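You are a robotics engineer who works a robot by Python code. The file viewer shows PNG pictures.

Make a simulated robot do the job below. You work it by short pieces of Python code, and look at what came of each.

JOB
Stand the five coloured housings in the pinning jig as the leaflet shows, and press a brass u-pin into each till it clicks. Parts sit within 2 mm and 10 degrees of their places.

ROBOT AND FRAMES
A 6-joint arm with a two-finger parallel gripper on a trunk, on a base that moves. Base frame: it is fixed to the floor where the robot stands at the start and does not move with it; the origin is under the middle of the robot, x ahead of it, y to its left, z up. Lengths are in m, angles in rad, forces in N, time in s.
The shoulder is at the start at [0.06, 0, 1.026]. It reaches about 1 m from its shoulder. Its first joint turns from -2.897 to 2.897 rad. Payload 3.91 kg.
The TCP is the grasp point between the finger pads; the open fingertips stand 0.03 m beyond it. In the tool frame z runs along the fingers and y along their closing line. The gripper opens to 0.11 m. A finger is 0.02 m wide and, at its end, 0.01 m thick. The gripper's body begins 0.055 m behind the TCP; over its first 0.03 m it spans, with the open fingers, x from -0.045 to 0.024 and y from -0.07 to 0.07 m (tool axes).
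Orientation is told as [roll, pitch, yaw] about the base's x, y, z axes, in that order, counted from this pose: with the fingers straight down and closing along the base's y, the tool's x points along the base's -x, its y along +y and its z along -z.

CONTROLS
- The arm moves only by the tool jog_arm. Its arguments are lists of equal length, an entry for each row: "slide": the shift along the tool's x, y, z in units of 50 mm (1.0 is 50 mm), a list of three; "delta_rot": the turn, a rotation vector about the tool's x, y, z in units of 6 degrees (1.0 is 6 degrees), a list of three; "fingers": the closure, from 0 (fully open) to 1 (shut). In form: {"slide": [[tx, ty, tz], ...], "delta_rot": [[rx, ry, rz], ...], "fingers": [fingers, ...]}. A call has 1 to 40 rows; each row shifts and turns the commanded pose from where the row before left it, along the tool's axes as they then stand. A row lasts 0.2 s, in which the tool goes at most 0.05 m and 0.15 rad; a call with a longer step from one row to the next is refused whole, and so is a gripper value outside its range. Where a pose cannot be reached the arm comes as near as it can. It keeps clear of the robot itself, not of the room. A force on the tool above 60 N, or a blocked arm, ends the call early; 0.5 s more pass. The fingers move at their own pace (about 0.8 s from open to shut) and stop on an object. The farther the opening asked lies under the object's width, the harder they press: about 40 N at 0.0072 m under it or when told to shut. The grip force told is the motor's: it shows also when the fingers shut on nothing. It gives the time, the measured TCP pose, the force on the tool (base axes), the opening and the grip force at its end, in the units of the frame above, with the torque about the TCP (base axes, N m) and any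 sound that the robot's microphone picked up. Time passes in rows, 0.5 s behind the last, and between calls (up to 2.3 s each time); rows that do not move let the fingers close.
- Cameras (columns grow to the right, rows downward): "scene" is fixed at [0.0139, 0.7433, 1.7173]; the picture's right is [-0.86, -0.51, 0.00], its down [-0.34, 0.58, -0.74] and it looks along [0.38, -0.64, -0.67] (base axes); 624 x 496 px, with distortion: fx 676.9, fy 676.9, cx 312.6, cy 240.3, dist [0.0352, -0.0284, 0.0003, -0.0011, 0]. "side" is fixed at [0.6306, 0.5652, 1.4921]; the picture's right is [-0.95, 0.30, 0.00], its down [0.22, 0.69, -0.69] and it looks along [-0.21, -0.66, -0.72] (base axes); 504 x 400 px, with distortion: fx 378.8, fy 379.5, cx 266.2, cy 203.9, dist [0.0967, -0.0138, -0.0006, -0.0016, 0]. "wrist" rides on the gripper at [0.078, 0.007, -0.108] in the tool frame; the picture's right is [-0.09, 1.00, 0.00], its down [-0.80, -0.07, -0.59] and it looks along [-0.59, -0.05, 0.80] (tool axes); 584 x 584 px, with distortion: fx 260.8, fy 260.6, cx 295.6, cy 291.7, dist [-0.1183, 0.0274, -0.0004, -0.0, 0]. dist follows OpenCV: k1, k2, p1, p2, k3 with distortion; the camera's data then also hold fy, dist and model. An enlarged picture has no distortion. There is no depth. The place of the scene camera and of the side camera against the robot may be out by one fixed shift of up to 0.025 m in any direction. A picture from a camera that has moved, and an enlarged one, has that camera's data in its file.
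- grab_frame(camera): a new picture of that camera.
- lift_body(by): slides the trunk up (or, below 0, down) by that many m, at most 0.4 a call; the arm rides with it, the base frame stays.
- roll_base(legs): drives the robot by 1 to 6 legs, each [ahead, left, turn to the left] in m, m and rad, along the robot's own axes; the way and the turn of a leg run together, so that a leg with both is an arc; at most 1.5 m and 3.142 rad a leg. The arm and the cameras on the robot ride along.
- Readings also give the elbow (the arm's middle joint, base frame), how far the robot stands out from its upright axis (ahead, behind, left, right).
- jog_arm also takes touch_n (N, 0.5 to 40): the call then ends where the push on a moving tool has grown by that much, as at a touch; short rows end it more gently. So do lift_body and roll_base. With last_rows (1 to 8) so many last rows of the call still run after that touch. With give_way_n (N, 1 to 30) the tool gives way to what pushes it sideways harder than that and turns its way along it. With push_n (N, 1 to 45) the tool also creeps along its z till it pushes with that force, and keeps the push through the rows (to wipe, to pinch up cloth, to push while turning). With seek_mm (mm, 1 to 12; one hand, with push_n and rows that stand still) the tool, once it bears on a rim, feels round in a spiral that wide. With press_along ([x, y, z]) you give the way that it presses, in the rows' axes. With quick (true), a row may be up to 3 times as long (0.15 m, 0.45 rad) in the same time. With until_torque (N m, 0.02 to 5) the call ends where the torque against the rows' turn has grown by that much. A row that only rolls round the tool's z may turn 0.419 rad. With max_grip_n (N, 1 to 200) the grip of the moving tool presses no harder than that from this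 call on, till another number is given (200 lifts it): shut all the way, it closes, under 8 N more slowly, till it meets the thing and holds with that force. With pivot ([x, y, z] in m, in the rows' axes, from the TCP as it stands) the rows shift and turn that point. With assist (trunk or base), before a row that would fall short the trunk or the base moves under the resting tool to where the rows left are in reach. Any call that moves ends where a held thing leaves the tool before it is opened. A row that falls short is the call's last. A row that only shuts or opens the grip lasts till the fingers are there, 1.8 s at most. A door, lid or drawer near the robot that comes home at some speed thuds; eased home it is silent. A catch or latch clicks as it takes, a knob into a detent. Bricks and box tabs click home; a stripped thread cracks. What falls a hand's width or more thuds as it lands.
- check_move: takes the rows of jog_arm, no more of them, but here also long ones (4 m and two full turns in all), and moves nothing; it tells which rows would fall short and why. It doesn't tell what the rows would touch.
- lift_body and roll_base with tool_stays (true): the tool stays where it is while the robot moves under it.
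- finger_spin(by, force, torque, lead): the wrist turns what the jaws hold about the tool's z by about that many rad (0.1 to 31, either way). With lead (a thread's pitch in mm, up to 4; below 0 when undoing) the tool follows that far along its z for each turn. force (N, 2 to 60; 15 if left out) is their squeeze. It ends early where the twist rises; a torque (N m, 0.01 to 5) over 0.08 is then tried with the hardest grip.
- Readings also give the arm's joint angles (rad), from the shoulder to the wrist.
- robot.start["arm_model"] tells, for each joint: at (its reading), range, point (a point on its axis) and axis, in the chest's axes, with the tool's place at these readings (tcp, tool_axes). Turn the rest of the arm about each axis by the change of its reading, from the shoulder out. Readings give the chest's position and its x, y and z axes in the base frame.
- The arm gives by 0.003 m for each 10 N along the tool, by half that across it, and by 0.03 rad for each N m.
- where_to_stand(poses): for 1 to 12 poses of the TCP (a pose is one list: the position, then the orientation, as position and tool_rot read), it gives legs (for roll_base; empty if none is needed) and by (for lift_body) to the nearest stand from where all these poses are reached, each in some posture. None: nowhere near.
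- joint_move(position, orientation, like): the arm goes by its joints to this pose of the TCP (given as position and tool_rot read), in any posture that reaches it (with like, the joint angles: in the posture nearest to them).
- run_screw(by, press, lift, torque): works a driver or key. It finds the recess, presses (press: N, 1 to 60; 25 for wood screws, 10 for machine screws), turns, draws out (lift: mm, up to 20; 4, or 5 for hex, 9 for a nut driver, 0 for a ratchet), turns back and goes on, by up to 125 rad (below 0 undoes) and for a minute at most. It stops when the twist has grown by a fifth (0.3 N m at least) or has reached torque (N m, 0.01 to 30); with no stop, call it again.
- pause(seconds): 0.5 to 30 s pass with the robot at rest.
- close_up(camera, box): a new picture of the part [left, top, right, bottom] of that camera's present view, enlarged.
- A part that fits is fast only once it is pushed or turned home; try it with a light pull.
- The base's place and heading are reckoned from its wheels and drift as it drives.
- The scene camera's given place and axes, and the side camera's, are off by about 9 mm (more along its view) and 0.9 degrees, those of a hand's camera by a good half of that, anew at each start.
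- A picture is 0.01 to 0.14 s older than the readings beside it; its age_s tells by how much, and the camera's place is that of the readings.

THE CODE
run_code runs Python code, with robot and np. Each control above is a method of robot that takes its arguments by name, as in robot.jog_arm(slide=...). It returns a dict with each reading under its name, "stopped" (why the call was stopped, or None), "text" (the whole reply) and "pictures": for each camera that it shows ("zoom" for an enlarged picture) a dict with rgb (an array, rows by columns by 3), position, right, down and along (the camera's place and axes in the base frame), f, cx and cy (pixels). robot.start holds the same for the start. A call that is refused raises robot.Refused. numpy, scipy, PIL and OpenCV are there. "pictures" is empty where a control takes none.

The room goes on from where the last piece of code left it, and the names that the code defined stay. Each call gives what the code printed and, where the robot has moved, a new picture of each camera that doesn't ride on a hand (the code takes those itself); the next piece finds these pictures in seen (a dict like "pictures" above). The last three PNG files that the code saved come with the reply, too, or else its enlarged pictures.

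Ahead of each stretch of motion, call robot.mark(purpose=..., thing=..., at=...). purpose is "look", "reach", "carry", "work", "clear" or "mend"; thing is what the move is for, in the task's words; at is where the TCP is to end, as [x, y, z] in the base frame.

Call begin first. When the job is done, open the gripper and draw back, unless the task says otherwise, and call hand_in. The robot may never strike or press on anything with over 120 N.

Request:
begin()

```text
The code runs in /workdir/runs/start0.
time_s: 0.0
position: [0.2551, -0.4041, 1.0443]
tool_rot: [0.002, 0.0, 0.0]
ft_force: [-0.3, 0.1, -1.3]
torque: [-0.01, -0.02, 0.0]
width: 0.1101
gripper_force: 0.0
joint angles: [0.972, 0.426, 0.0, 1.552, 0.0, 1.164, -0.972]
elbow: [0.1362, -0.1072, 1.4383]
trunk travel left (down, up): [-0.441, 0.099]
robot x, y, heading: [0.004, -0.0003, 0.005]
stands out: [0.364, 0.28, 0.28, 0.474]
chest position: [0.0003, -0.0012, 1.0257]
chest axes: [[1.0, 0.0, -0.0002], [0.0, 1.0, 0.0012], [0.0002, -0.0012, 1.0]]
at 0 s; pictures: scene, side
```

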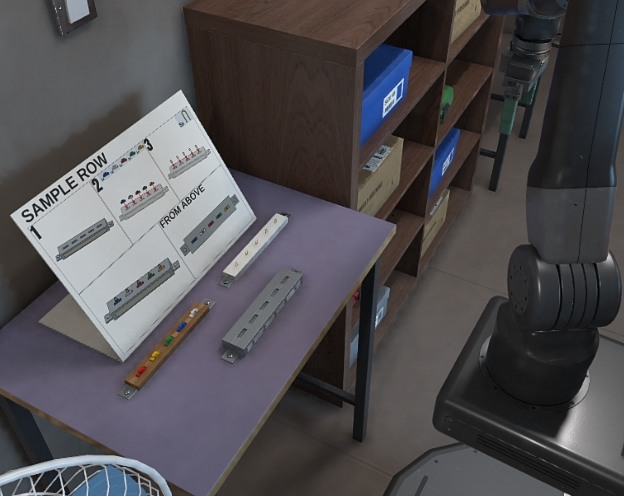

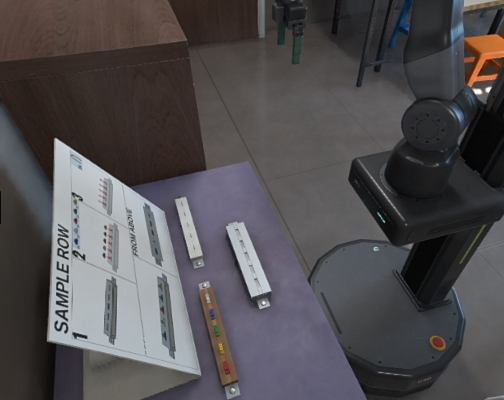

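```python
from PIL import Image
import cv2
def save(p,name): Image.fromarray(p['rgb']).save(name)
print(robot.start.keys())
print(robot.start['arm_model'])
for k,v in robot.start['pictures'].items(): print(k,{a:b for a,b in v.items() if a!='rgb'})
r=robot.close_up(camera='scene',box=[0,80,270,370]); z=r['pictures']['zoom']; save(z,'a.png'); print(z['rgb'].shape,{a:b for a,b in z.items() if a!='rgb'})
r=robot.close_up(camera='scene',box=[160,175,260,265]); z=r['pictures']['zoom']; save(z,'b.png')
r=robot.close_up(camera='scene',box=[90,240,190,330]); z=r['pictures']['zoom']; save(z,'c.png')
```

```text
dict_keys(['stopped', 'text', 'time_s', 'position', 'tool_rot', 'ft_force', 'torque', 'width', 'gripper_force', 'joint angles', 'elbow', 'trunk travel left (down, up)', 'robot x, y, heading', 'stands out', 'chest position', 'chest axes', 'pictures', 'arm_model'])
{'at': [0.97215, 0.42673, 0.0, 1.5509, -0.00017, 1.16396, -0.97215], 'range': [[-2.86234, 2.86234], [-1.46608, 2.05949], [0.0, 0.0], [0.03491, 2.6529], [-2.86234, 2.86234], [-2.00713, 2.00713], [-3.00197, 3.00197]], 'point': [[0.0598, 0.001, -0.1799], [0.0598, 0.0012, 0.0001], [0.0899, -0.0427, 0.1176], [0.1343, -0.1077, 0.4124], [0.1828, -0.1789, 0.321], [0.2558, -0.4014, 0.2244], [0.2558, -0.4015, 0.1544]], 'axis': [[0.0002, -0.0012, -1.0], [0.8261, 0.5635, -0.0005], [0.0, 0.0, 0.0], [0.8261, 0.5635, -0.0005], [0.5176, -0.7591, -0.3947], [0.8261, 0.5636, -0.0006], [0.0002, -0.0013, -1.0]], 'slides': [False, False, False, False, False, False, False], 'tcp': [0.2558, -0.4017, 0.0194], 'tool_axes': [[-1.0, 0.0, -0.0002], [0.0, 1.0, -0.0013], [0.0002, -0.0013, -1.0]]}
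scene {'position': array([0.0139, 0.7433, 1.7173]), 'right': array([-0.8592, -0.5117,  0.    ]), 'down': array([-0.3438,  0.5772, -0.7407]), 'along': array([ 0.379 , -0.6364, -0.6718]), 'f': 676.9, 'cx': 312.6, 'cy': 240.3, 'fy': 676.9, 'dist': array([ 0.0352, -0.0284,  0.0003, -0.0011,  0.    ]), 'model': 'radial', 'age_s': 0.042}
wrist {'position': array([ 0.1787, -0.3982,  1.1528]), 'right': array([0.0886, 0.996 , 0.0021]), 'down': array([ 0.8003, -0.0725,  0.5951]), 'along': array([ 0.593 , -0.051 , -0.8036]), 'f': 260.8, 'cx': 295.6, 'cy': 291.7, 'fy': 260.6, 'dist': array([-0.1183,  0.0274, -0.0004, -0.    ,  0.    ]), 'model': 'radial', 'age_s': 0.025}
side {'position': array([0.6306, 0.5652, 1.4921]), 'right': array([-0.9543,  0.299 ,  0.    ]), 'down': array([ 0.2157,  0.6886, -0.6924]), 'along': array([-0.207 , -0.6607, -0.7216]), 'f': 378.8, 'cx': 266.2, 'cy': 203.9, 'fy': 379.5, 'dist': array([ 0.0967, -0.0138, -0.0006, -0.0016,  0.    ]), 'model': 'radial', 'age_s': 0.083}
(497, 624, 3) {'position': array([0.0139, 0.7433, 1.7173]), 'right': array([-0.8592, -0.5117,  0.    ]), 'down': array([-0.3438,  0.5772, -0.7407]), 'along': array([ 0.379 , -0.6364, -0.6718]), 'f': 1161.3, 'cx': 552.2, 'cy': 274.3, 'age_s': 0.042}
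at 0 s; pictures: a.png, b.png, c.png
```

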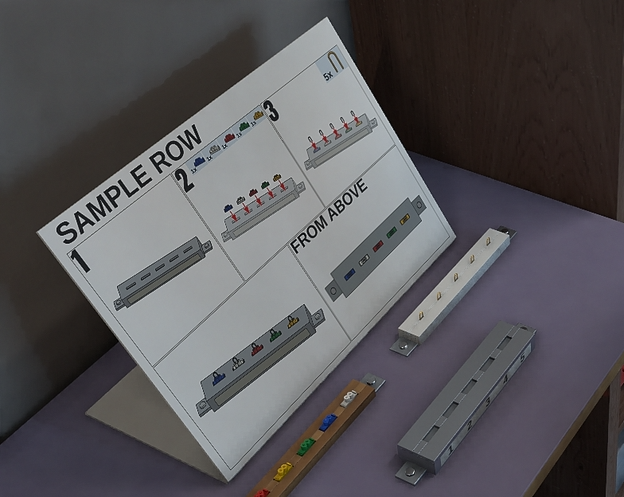

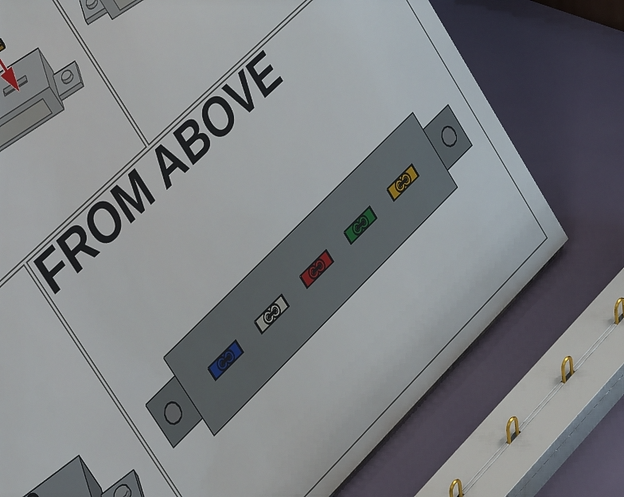

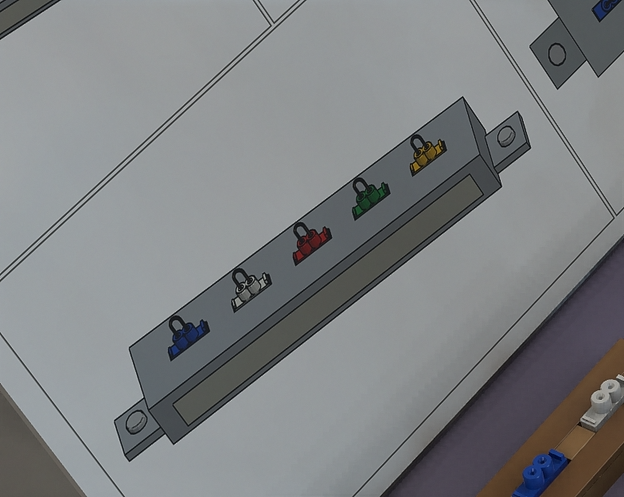

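```python
def cu(cam,box,name=None):
    z=robot.close_up(camera=cam,box=box)['pictures']['zoom']
    if name: save(z,name)
    return z
cu('scene',[95,135,195,225],'a.png')
cu('scene',[140,100,230,185],'b.png')
cu('scene',[205,260,325,370],'c.png');
```

```text
at 0 s; pictures: a.png, b.png, c.png
```

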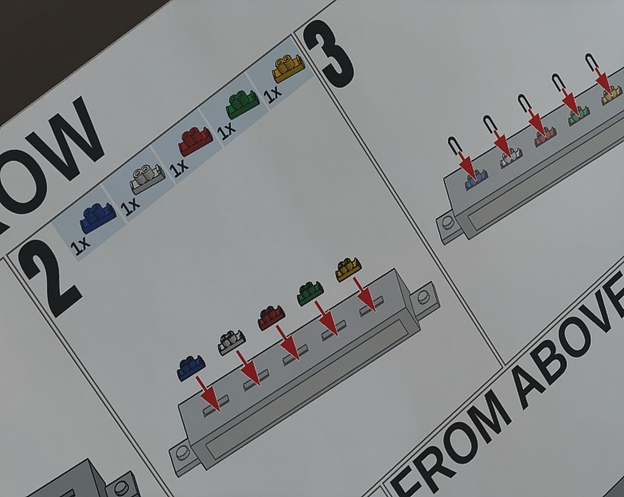

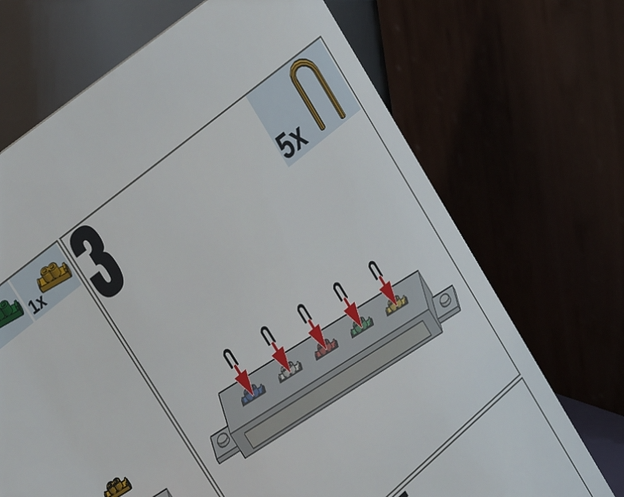

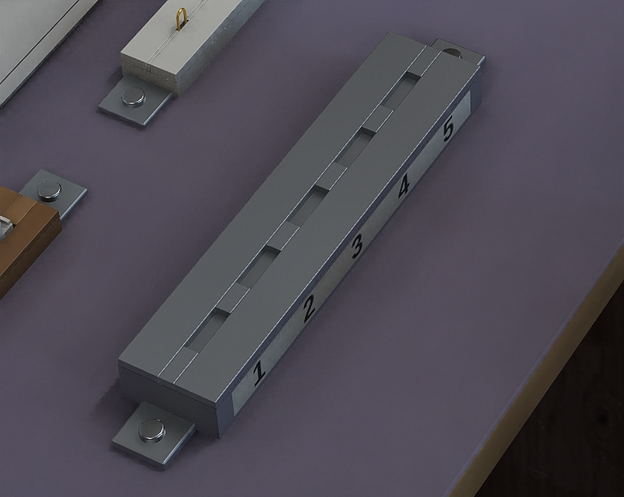

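```python
cu('scene',[115,295,225,405],'a.png')
cu('scene',[205,205,305,292],'b.png')
save(robot.start['pictures']['wrist'],'c.png')
```

```text
at 0 s; pictures: a.png, b.png, c.png
```

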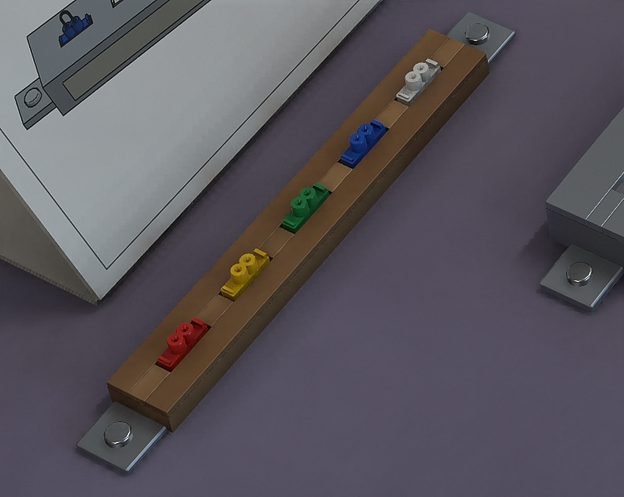

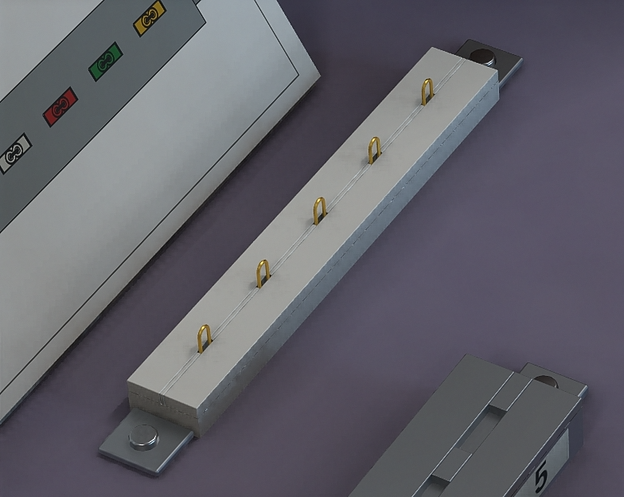

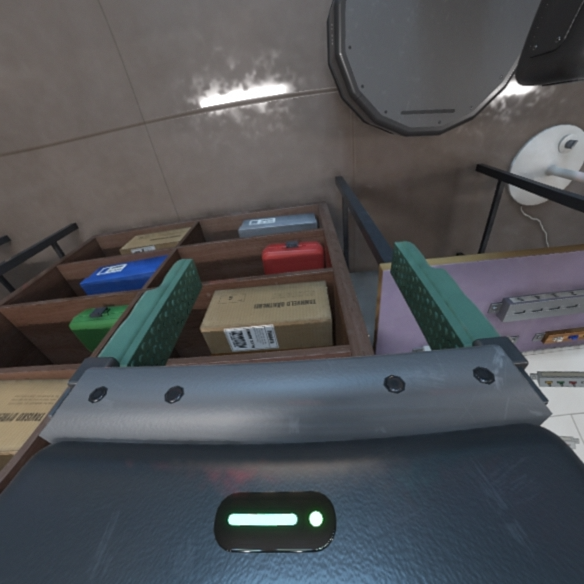

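```python
def up(z,name,box=None,s=2):
    im=Image.fromarray(z['rgb'])
    if box: im=im.crop(box)
    im.resize((int(im.width*s),int(im.height*s)),Image.LANCZOS).save(name)
z=cu('scene',[130,300,210,385]); up(z,'a.png')
z=cu('scene',[105,255,175,315]); up(z,'b.png')
z=cu('scene',[183,198,238,248]); up(z,'c.png')
```

```text
at 0 s; pictures: a.png, b.png, c.png
```

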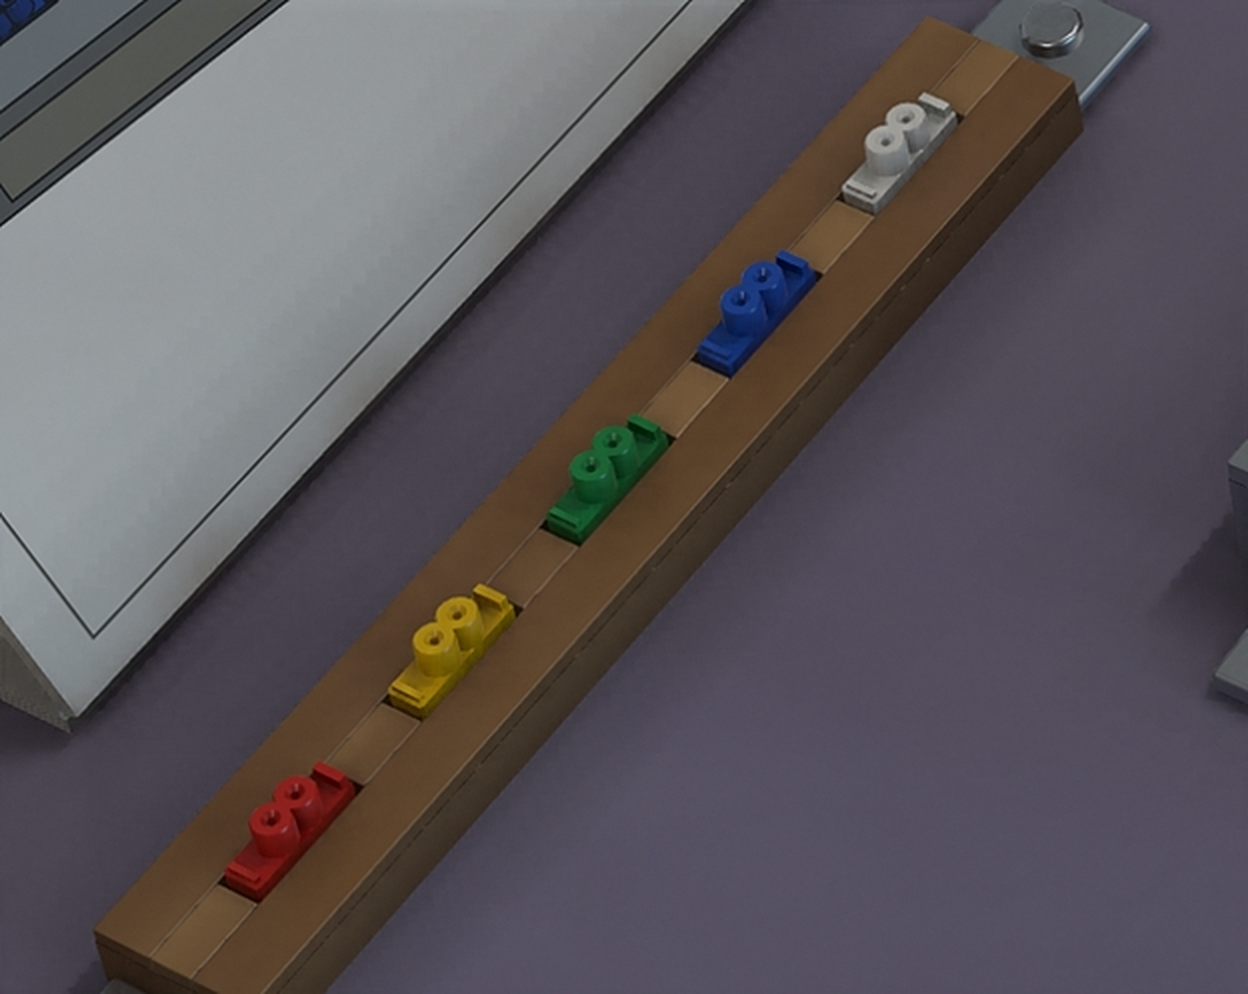

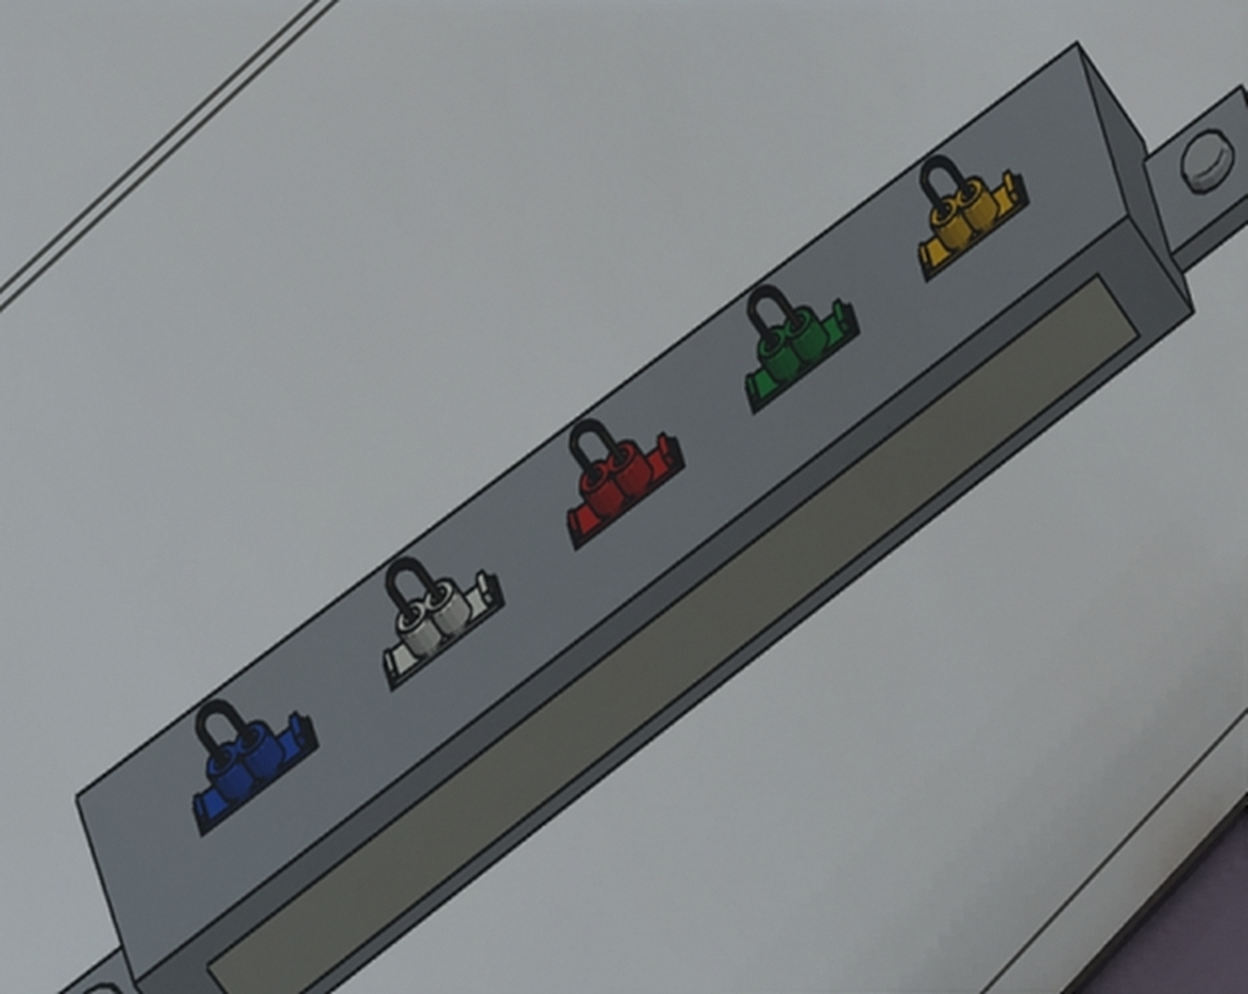

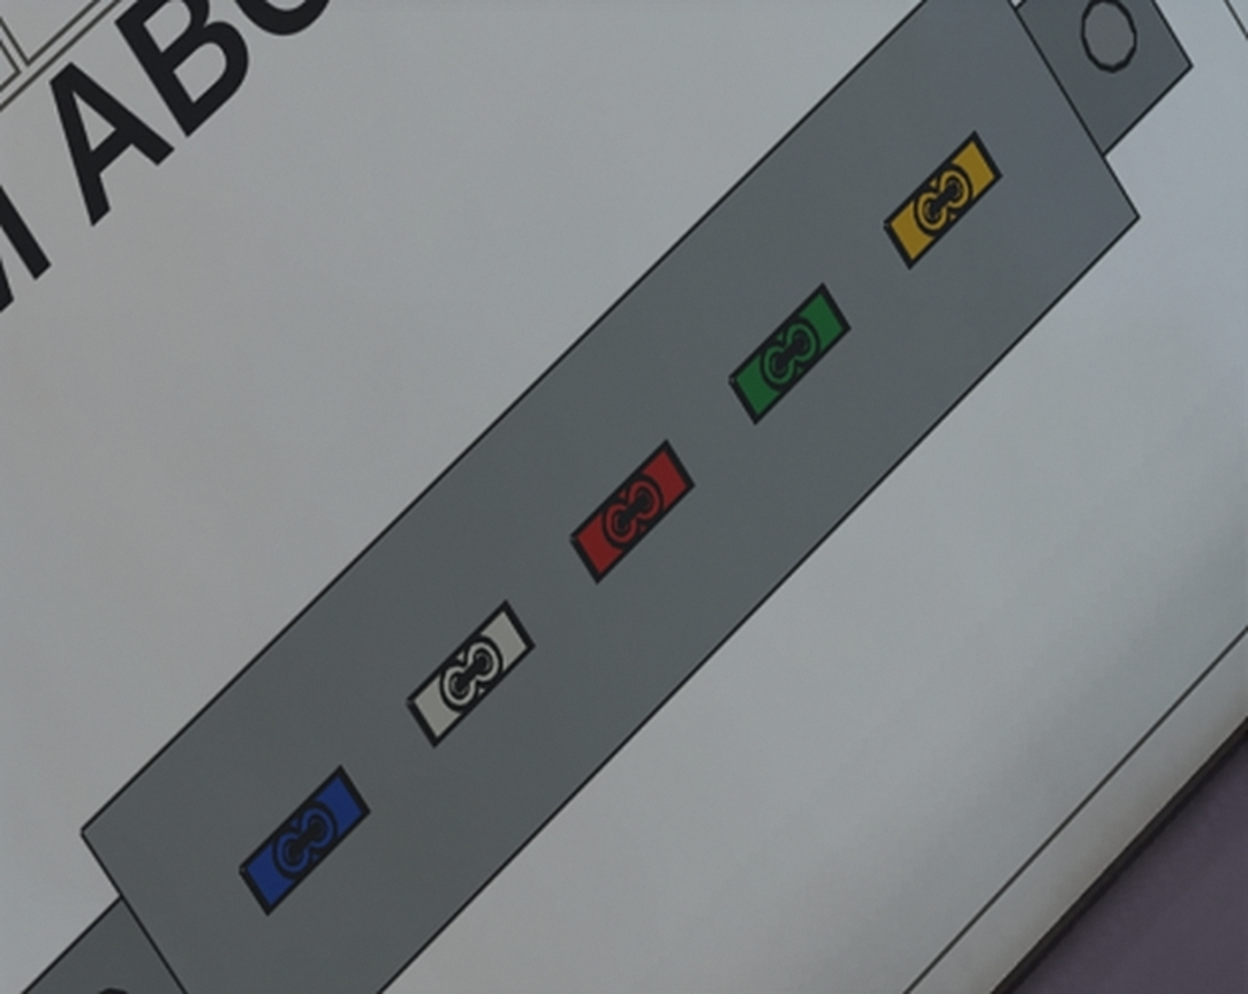

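```python
Z={}
Z['sd_h']=cu('side',[175,272,270,400]); up(Z['sd_h'],'a.png')
Z['sd_j']=cu('side',[205,215,295,315]); up(Z['sd_j'],'b.png')
Z['sd_p']=cu('side',[155,190,225,275]); up(Z['sd_p'],'c.png')
for k in Z: print(k,Z[k]['f'],Z[k]['rgb'].shape)
```

```text
sd_h 1208.6 (396, 504, 3)
sd_j 1513.9 (396, 504, 3)
sd_p 1772.5 (396, 504, 3)
at 0 s; pictures: a.png, b.png, c.png
```

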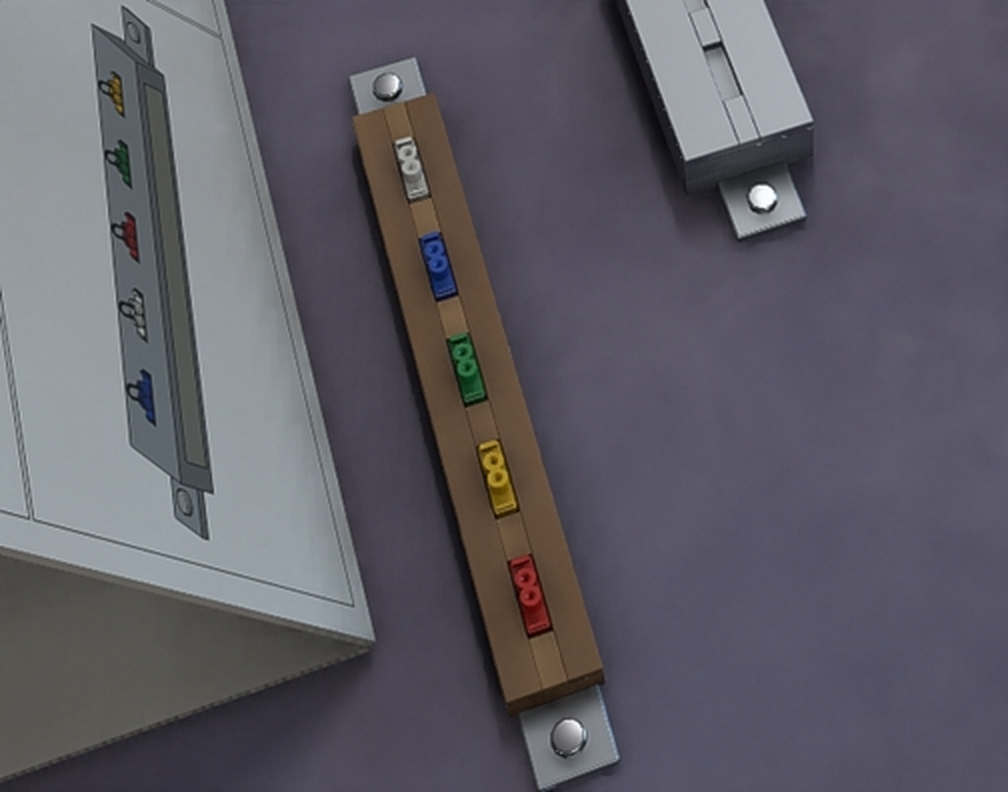

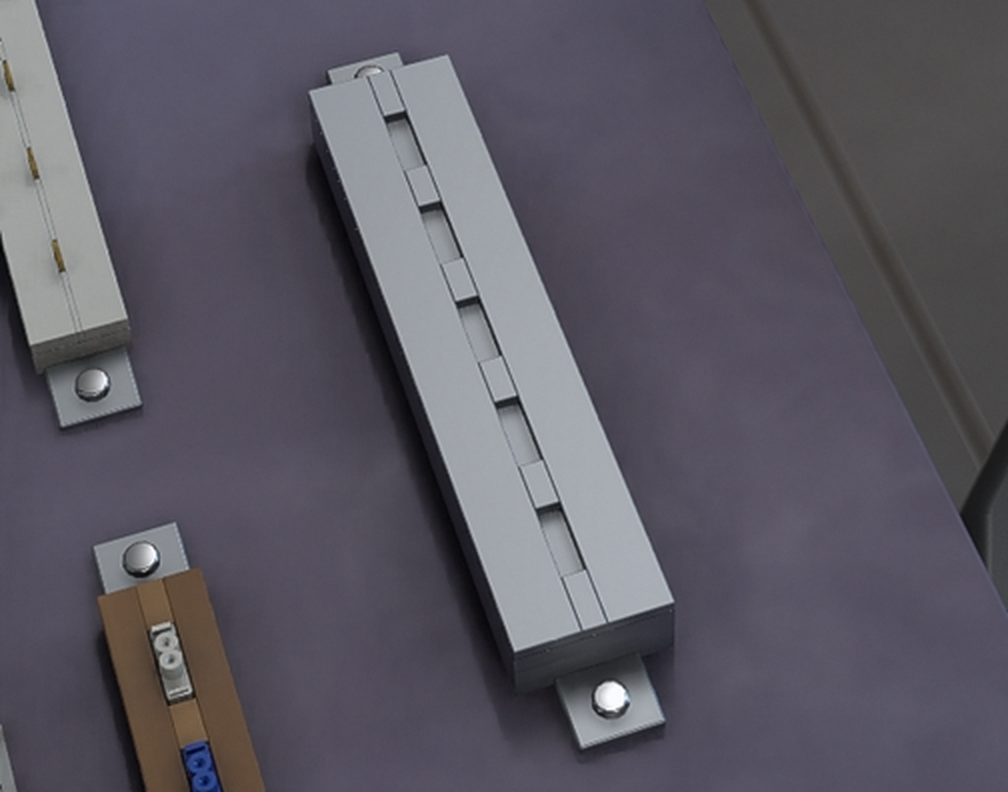

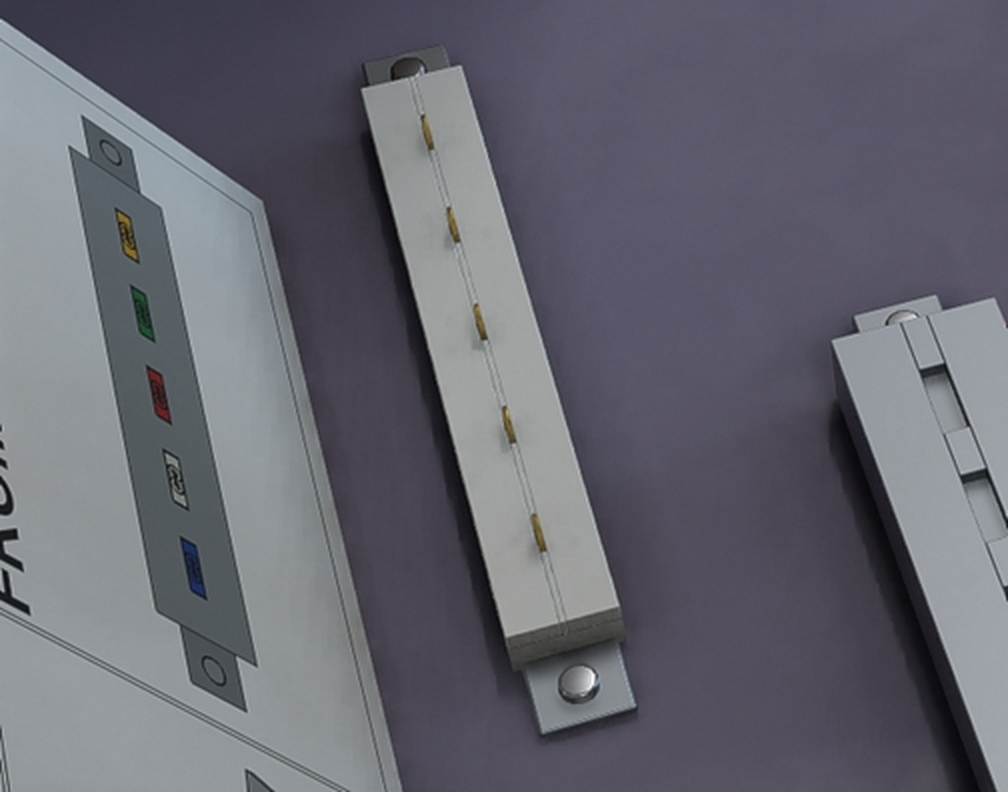

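```python
Z['sc_h']=cu('scene',[115,295,225,405]); up(Z['sc_h'],'a.png')
Z['sc_j']=cu('scene',[205,260,325,370]); up(Z['sc_j'],'b.png')
Z['sc_p']=cu('scene',[205,205,305,292]); up(Z['sc_p'],'c.png')
```

```text
at 0 s; pictures: a.png, b.png, c.png
```

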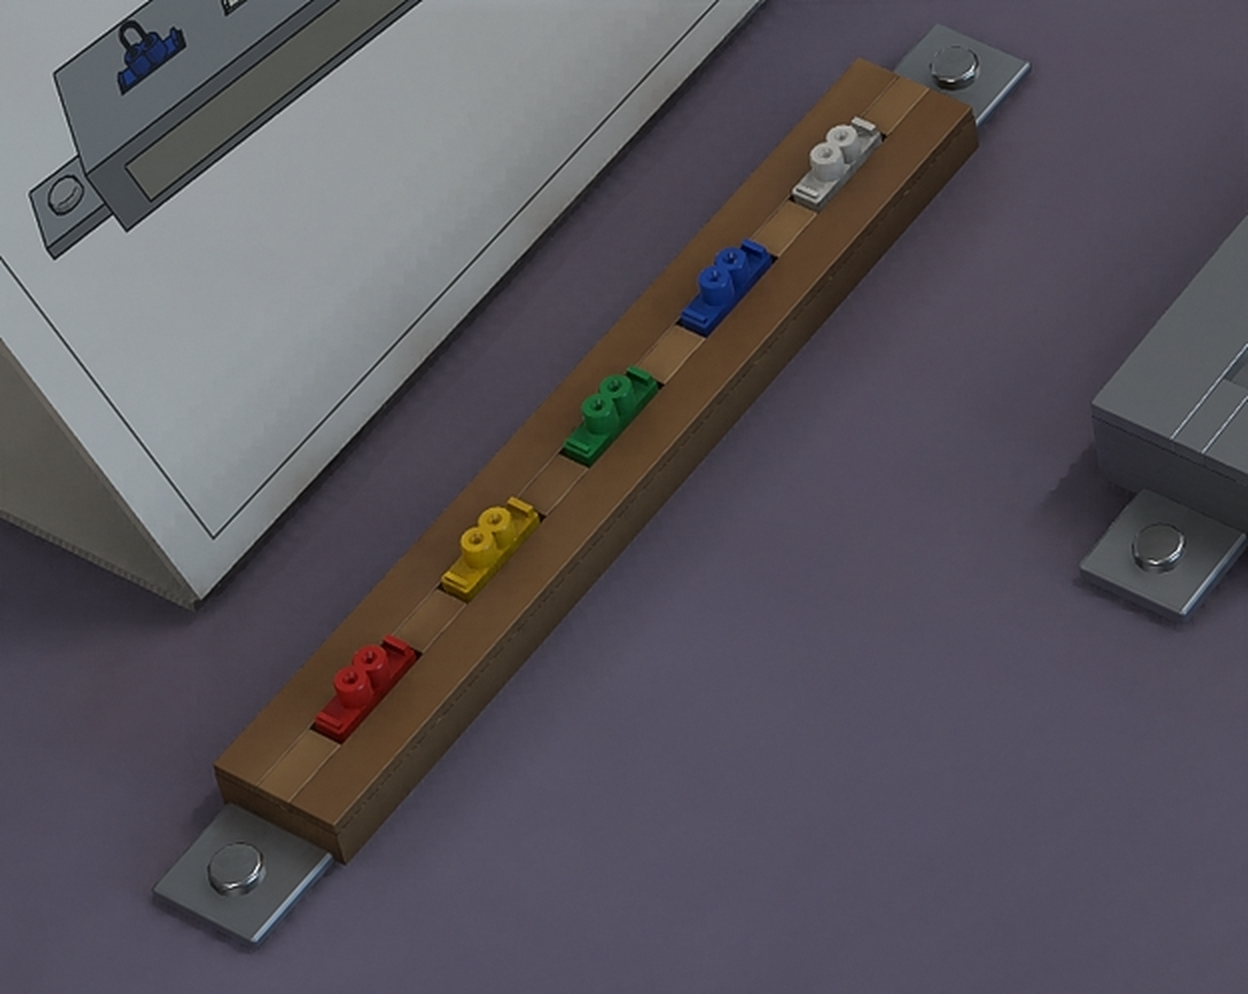

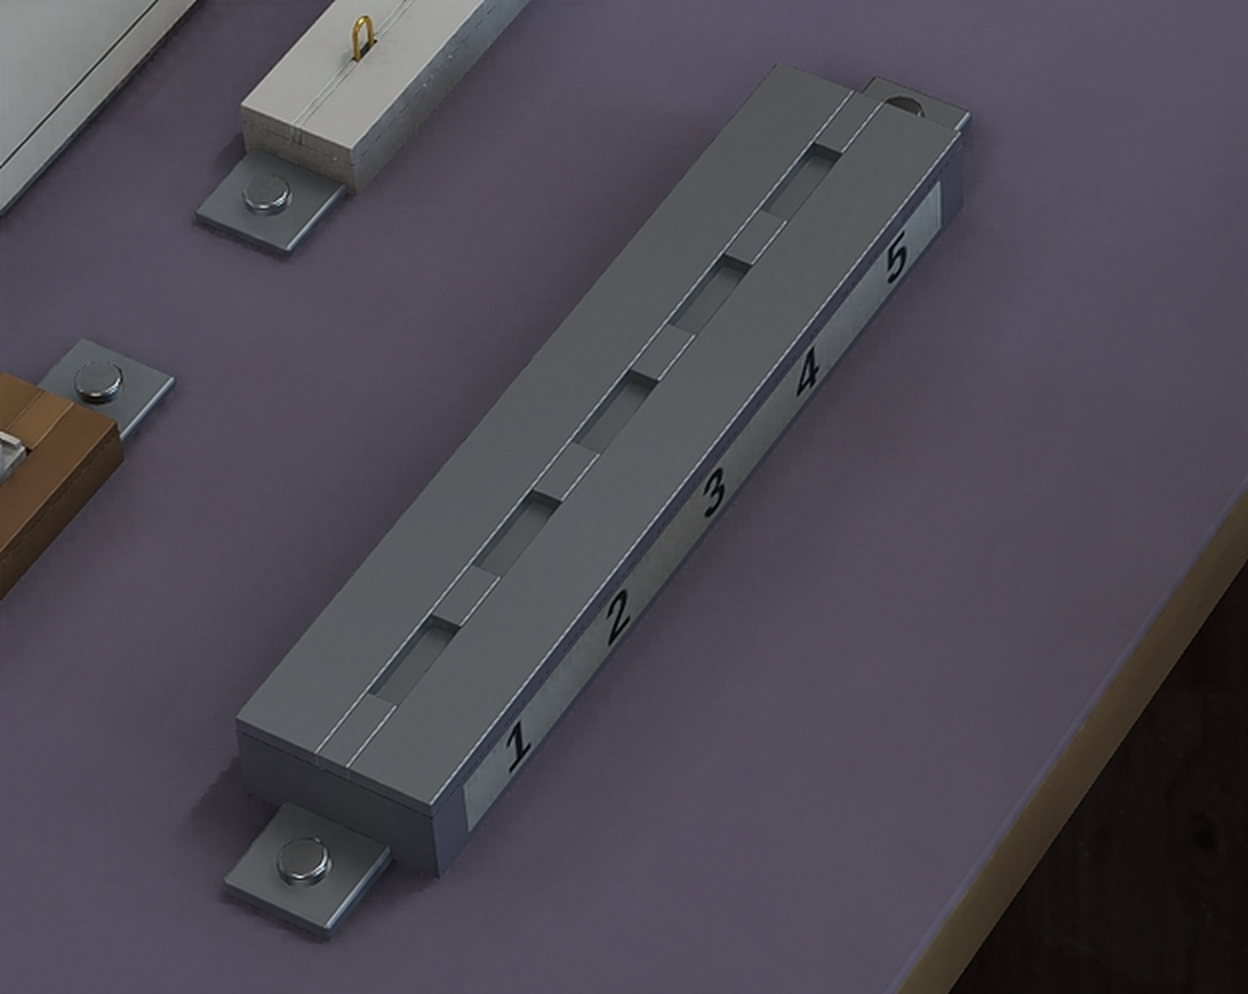

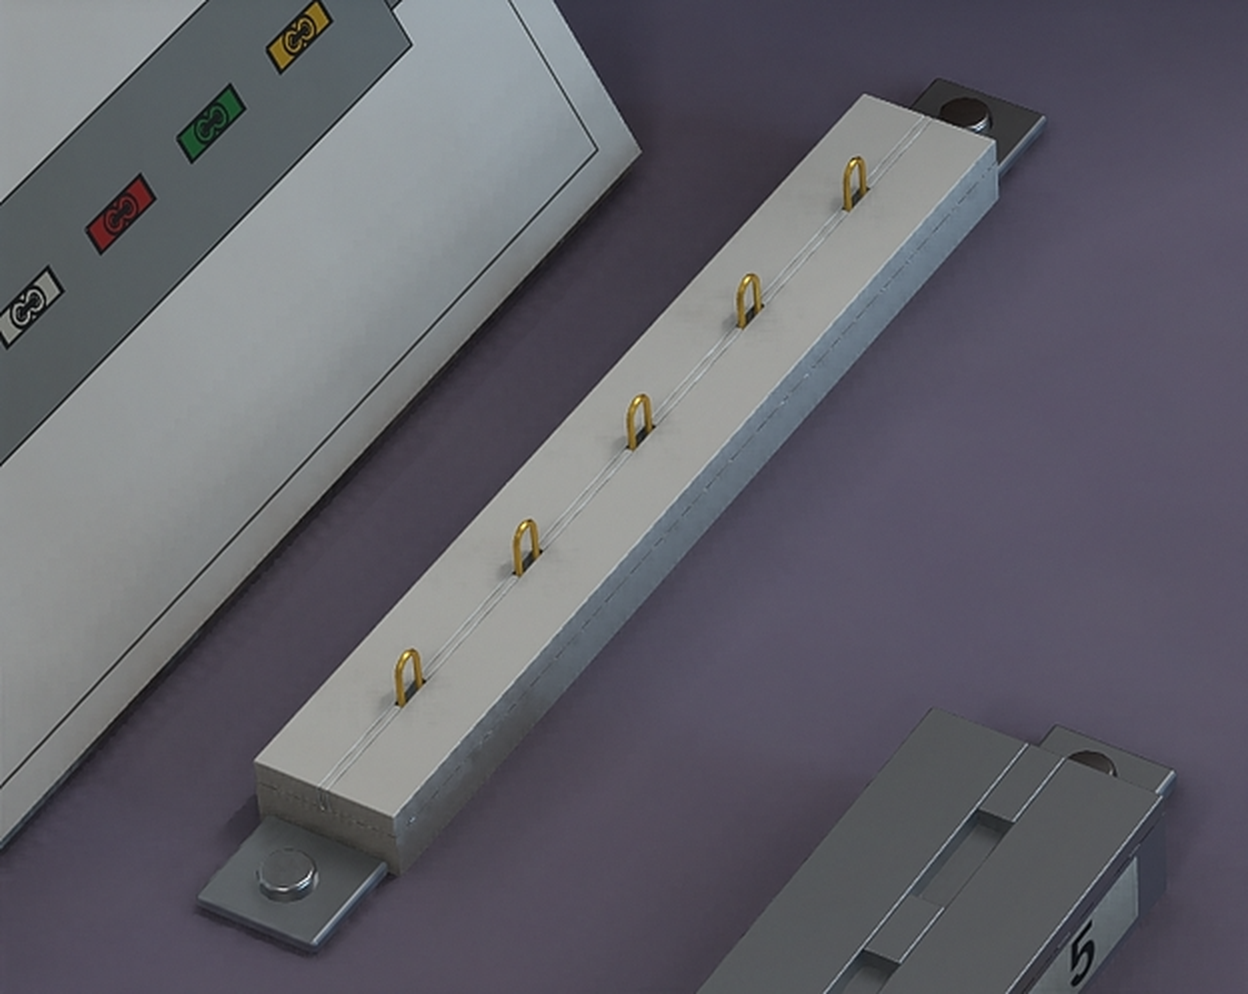

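```python
np.set_printoptions(precision=4,suppress=True,linewidth=160)
from scipy.spatial.transform import Rotation as Rot
from scipy.optimize import least_squares
def Rc(p): return np.array([p['right'],p['down'],p['along']]).T
def nrm(p,u,v,s=1):
    u=(u+.5)/s-.5; v=(v+.5)/s-.5
    if 'dist' in p:
        K=np.array([[p['f'],0,p['cx']],[0,p['fy'],p['cy']],[0,0,1]])
        return cv2.undistortPointsIter(np.array([[[u,v]]],float),K,np.array(p['dist']),None,None,(3,50,1e-10))[0,0]
    return np.array([(u-p['cx'])/p['f'],(v-p['cy'])/p['f']])
def ray(p,u,v,s=1):
    d=Rc(p)@np.r_[nrm(p,u,v,s),1]; return np.array(p['position']),d/np.linalg.norm(d)
def tri(rays):
    A=sum(np.eye(3)-np.outer(d,d) for o,d in rays); b=sum((np.eye(3)-np.outer(d,d))@o for o,d in rays)
    X=np.linalg.solve(A,b); return X,[np.linalg.norm(np.cross(X-o,d)) for o,d in rays]
C={'j':{'j_np':((237,718),(513,653)),'j_nm':((431,806),(674,602)),'j_fp':((779,64),(309,91)),'j_fm':((960,133),(448,56)),'j_bolt':((303,858),(611,697)),'j_bot':((440,876),(673,646))},
'h':{'h_np':((214,765),(506,703)),'h_nm':((335,824),(603,669)),'h_fp':((859,58),(354,116)),'h_fm':((972,108),(436,95)),'h_b1':((236,865),(568,736)),'h_b2':((955,64),(387,85)),
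'red1':((351,680),(529,596)),'red2':((370,657),(525,578)),'yel1':((477,540),(497,478)),'yel2':((494,519),(493,460)),'grn1':((597,405),(466,367)),'grn2':((615,385),(462,351)),'blu1':((714,277),(437,264)),'blu2':((731,258),(433,248)),'wht1':((826,154),(410,166)),'wht2':((842,135),(406,152)),'leaf_n':((198,600),(374,640))},
'p':{'p_np':((255,761),(505,637)),'p_nm':((394,818),(620,606)),'p_fp':((864,94),(361,89)),'p_fm':((995,142),(462,66)),'p_b':((287,870),(578,681)),'leaf_f':((641,152),(263,201)),
'pin1':((410,652),(535,519)),'pin2':((527,522),(506,411)),'pin3':((640,397),(477,308)),'pin4':((750,277),(450,212)),'pin5':((856,159),(425,119))}}
P0={}
for g in C:
    for k,(a,b) in C[g].items():
        X,e=tri([ray(Z['sc_'+g],*a,2),ray(Z['sd_'+g],*b,2)]); P0[k]=X; print(k,X,np.round(e,4))
S=robot.start['pictures']
for k,a,b in [('leaf top n',(11,215),(47,341)),('leaf top f',(181,90),(55,138)),('table corner',(396,224),(249,161)),('shelf corner',(356,51),(187,40))]:
    print(k,tri([ray(S['scene'],*a),ray(S['side'],*b)]))
```

```text
j_np [0.5393 0.1699 0.7929] [0.0002 0.0002]
j_nm [0.4948 0.1681 0.7926] [0.0003 0.0003]
j_fp [ 0.5461 -0.0338  0.7931] [0.0011 0.0011]
j_fm [ 0.502  -0.0361  0.7923] [0.0015 0.0015]
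j_bolt [0.5164 0.1817 0.7777] [0.0004 0.0004]
j_bot [0.4948 0.1679 0.7705] [0. 0.]
h_np [0.6324 0.3154 0.7847] [0.0017 0.0017]
h_nm [0.6042 0.3144 0.7849] [0.0014 0.0014]
h_fp [0.6386 0.1168 0.7864] [0.0002 0.0002]
h_fm [0.6109 0.1157 0.7851] [0.0003 0.0003]
h_b1 [0.6179 0.3271 0.7782] [0.0018 0.0018]
h_b2 [0.6258 0.1028 0.7783] [0.0001 0.0001]
red1 [0.6196 0.2909 0.791 ] [0.0016 0.0016]
red2 [0.6195 0.2858 0.7919] [0.0014 0.0014]
yel1 [0.6206 0.2545 0.7917] [0.0012 0.0012]
yel2 [0.6206 0.2494 0.7926] [0.0013 0.0013]
grn1 [0.622  0.2179 0.7922] [0.001 0.001]
grn2 [0.622  0.2125 0.7924] [0.0009 0.0009]
blu1 [0.6234 0.1811 0.7918] [0.0006 0.0006]
blu2 [0.6234 0.1756 0.792 ] [0.0007 0.0007]
wht1 [0.6246 0.1442 0.7917] [0.0004 0.0004]
wht2 [0.6248 0.1388 0.7919] [0.0003 0.0003]
leaf_n [0.6647 0.2857 0.7797] [0.0019 0.0019]
p_np [0.6426 0.0299 0.7867] [0.0006 0.0006]
p_nm [0.6142 0.029  0.7867] [0.0007 0.0007]
p_fp [ 0.6499 -0.1708  0.7856] [0.002 0.002]
p_fm [ 0.6215 -0.1717  0.7854] [0.0021 0.0021]
p_b [0.628  0.0419 0.7783] [0.0006 0.0006]
leaf_f [ 0.6818 -0.1428  0.7783] [0.0018 0.0018]
pin1 [0.6294 0.0024 0.7952] [0.0013 0.0013]
pin2 [ 0.6305 -0.0341  0.7955] [0.0016 0.0016]
pin3 [ 0.632  -0.071   0.7953] [0.0017 0.0017]
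pin4 [ 0.6334 -0.1081  0.7946] [0.0021 0.0021]
pin5 [ 0.6345 -0.1448  0.7948] [0.0024 0.0024]
leaf top n (array([0.8134, 0.2959, 1.0502]), [np.float64(0.0004677926835603036), np.float64(0.00046779268356047626)])
leaf top f (array([ 0.8329, -0.1321,  1.0454]), [np.float64(0.002754911525042121), np.float64(0.002754911525042255)])
table corner (array([ 0.4194, -0.2827,  0.7716]), [np.float64(0.003816189427389118), np.float64(0.003816189427389214)])
shelf corner (array([ 0.5429, -0.3027,  1.1278]), [np.float64(0.0031398895431923963), np.float64(0.0031398895431926153)])
at 0 s; pictures: none, as the robot has not moved
```

```python
Z['sc_g0']=cu('scene',[475,40,575,145]); up(Z['sc_g0'],'a.png',s=2)
Z['sd_g0']=cu('side',[255,0,325,70]); up(Z['sd_g0'],'b.png',s=2)
z1=cu('wrist',[90,240,230,380]); z2=cu('wrist',[370,225,510,365]); Z['w_f0a']=z1; Z['w_f0b']=z2
Image.fromarray(np.hstack([z1['rgb'],z2['rgb']])).save('c.png')
print({a:b for a,b in z1.items() if a!='rgb'})
print(robot.start['position'],robot.start['tool_rot'])
```

```text
{'position': array([ 0.1787, -0.3982,  1.1528]), 'right': array([0.0886, 0.996 , 0.0021]), 'down': array([ 0.8003, -0.0725,  0.5951]), 'along': array([ 0.593 , -0.051 , -0.8036]), 'f': 963.8, 'cx': 828.3, 'cy': 216.9, 'age_s': 0.025}
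[0.2551, -0.4041, 1.0443] [0.002, 0.0, 0.0]
at 0 s; pictures: a.png, b.png, c.png
```

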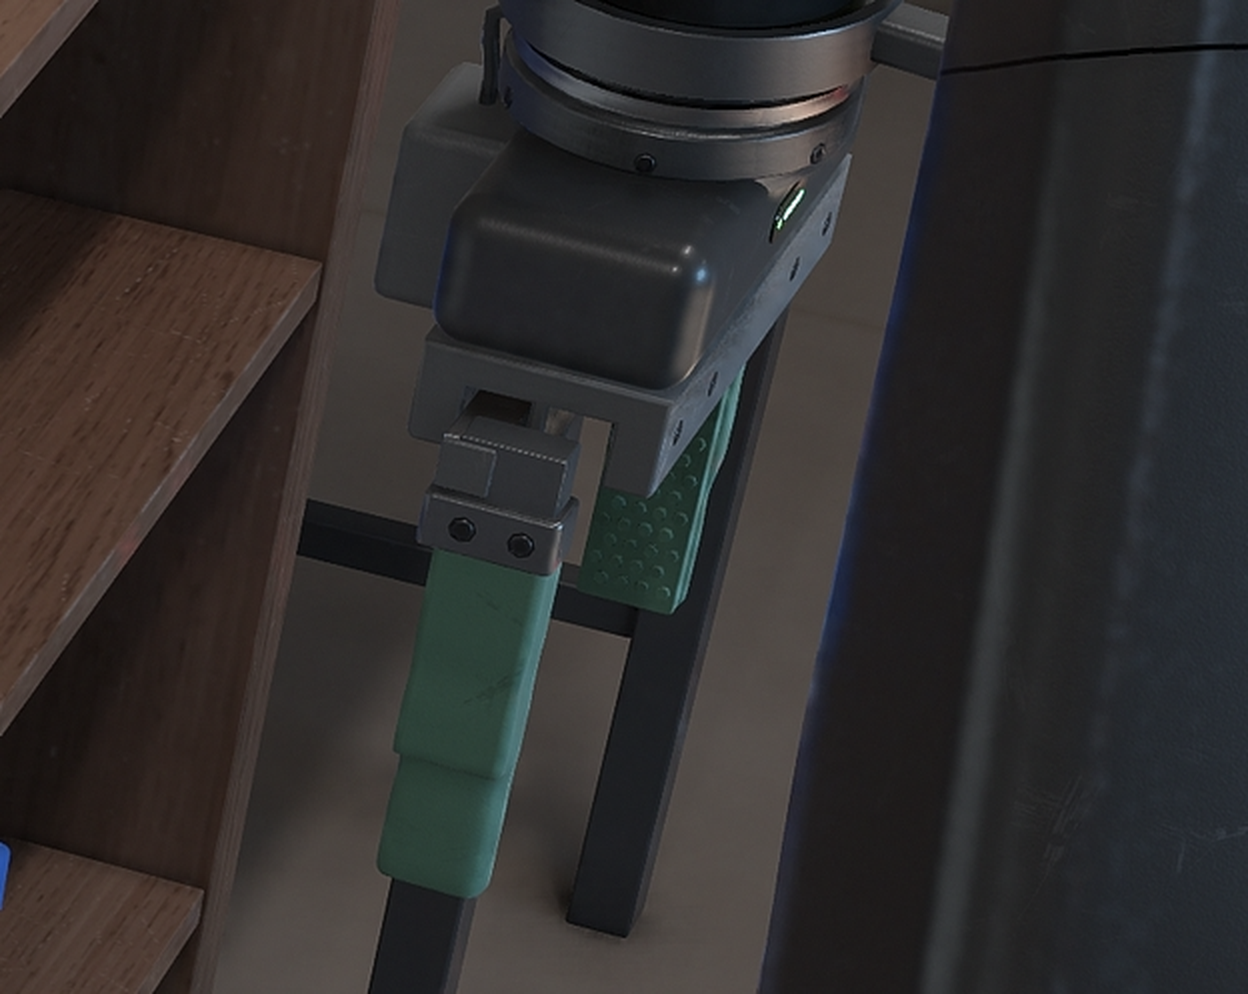

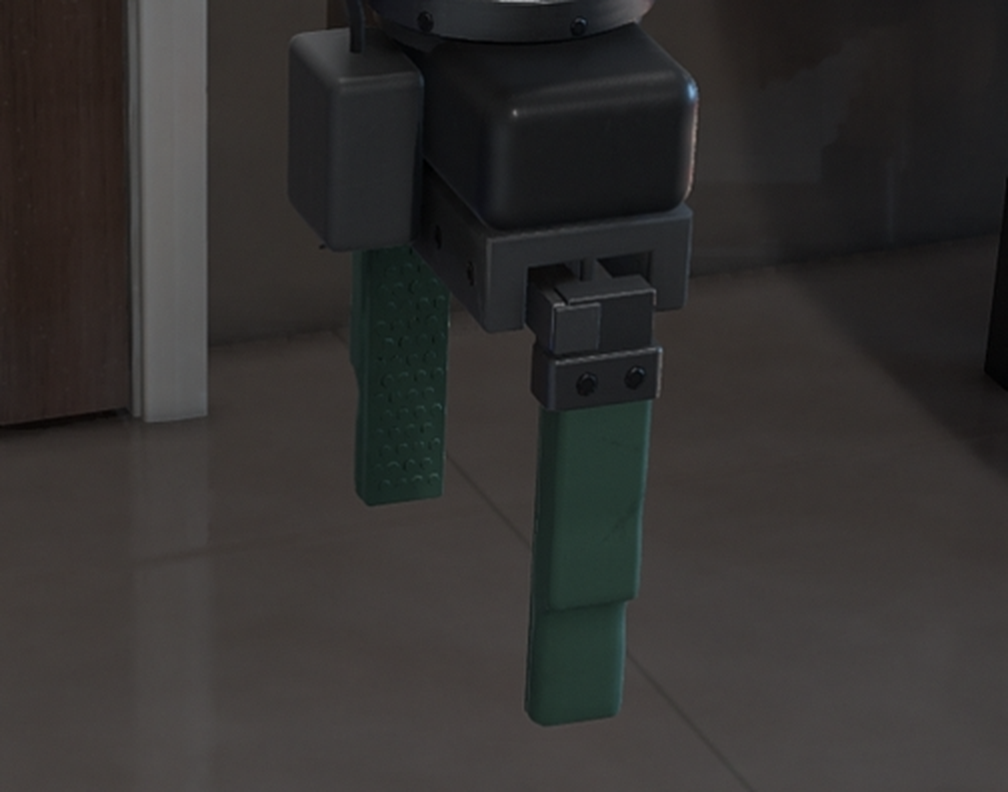

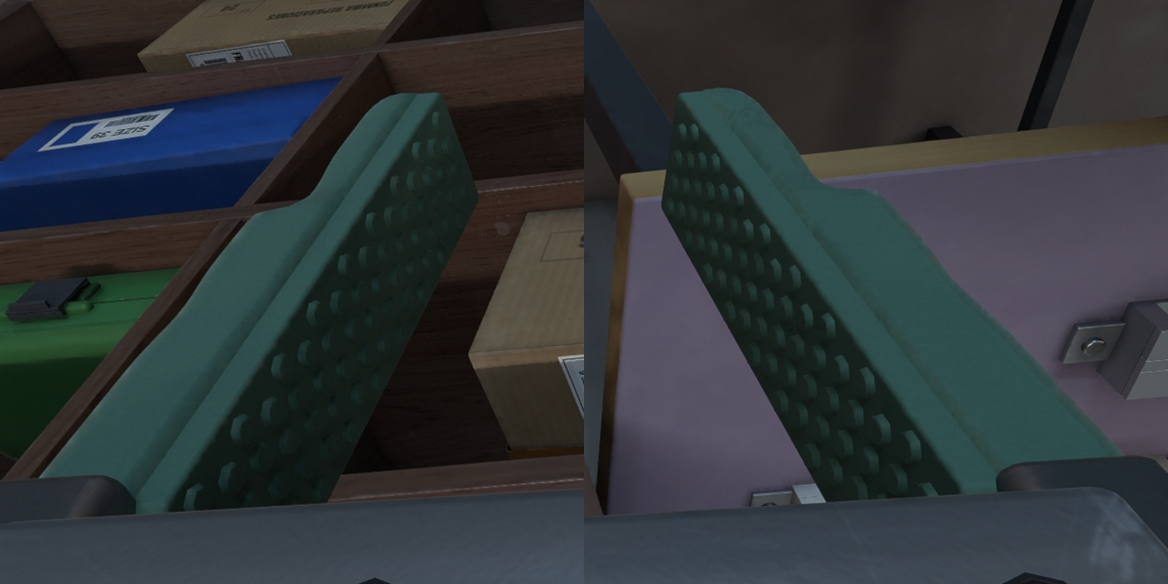

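```python
R0=np.diag([-1.,1,-1])
def Rt(rpy): return Rot.from_euler('xyz',rpy).as_matrix()@R0
def rpy(R): return Rot.from_matrix(R@R0.T).as_euler('xyz')
p0=np.array(robot.start['position']); Rs=Rt(robot.start['tool_rot'])
for t,a,b in [((-.01,-.055,.03),(580,594),(372,505)),((.01,-.055,.03),(672,612),(442,496))]:
    X,e=tri([ray(Z['sc_g0'],*a,2),ray(Z['sd_g0'],*b,2)]); print(X,e,p0+Rs@t)
def rows_from(p,R,poses):
    sl=[];dr=[]
    for q,Q in poses:
        sl.append((R.T@(np.array(q)-p)/0.05).tolist()); dr.append((Rot.from_matrix(R.T@Q).as_rotvec()/np.radians(6)).tolist()); p=np.array(q);R=Q
    return sl,dr
YAW=-np.pi/2+0.034
Rw=Rt([0,0,YAW])
sl,dr=rows_from(p0,Rs,[(q,Rw) for q in [(.545,.06,.91),(.62,.18,.82),(.62,.3,.82),(.52,.15,.82),(.52,-.02,.82),(.64,-.16,.82)]])
print(robot.check_move(slide=sl,delta_rot=dr,fingers=[.8]*len(sl))['text'])
```

```text
[ 0.2646 -0.4851  1.0067] [np.float64(0.0051752831623539785), np.float64(0.005175283162354092)] [ 0.2651 -0.459   1.0142]
[ 0.2455 -0.4873  1.0063] [np.float64(0.005869883323237932), np.float64(0.005869883323237812)] [ 0.2451 -0.459   1.0142]
every row is in reach
at 0 s; pictures: scene, side
```

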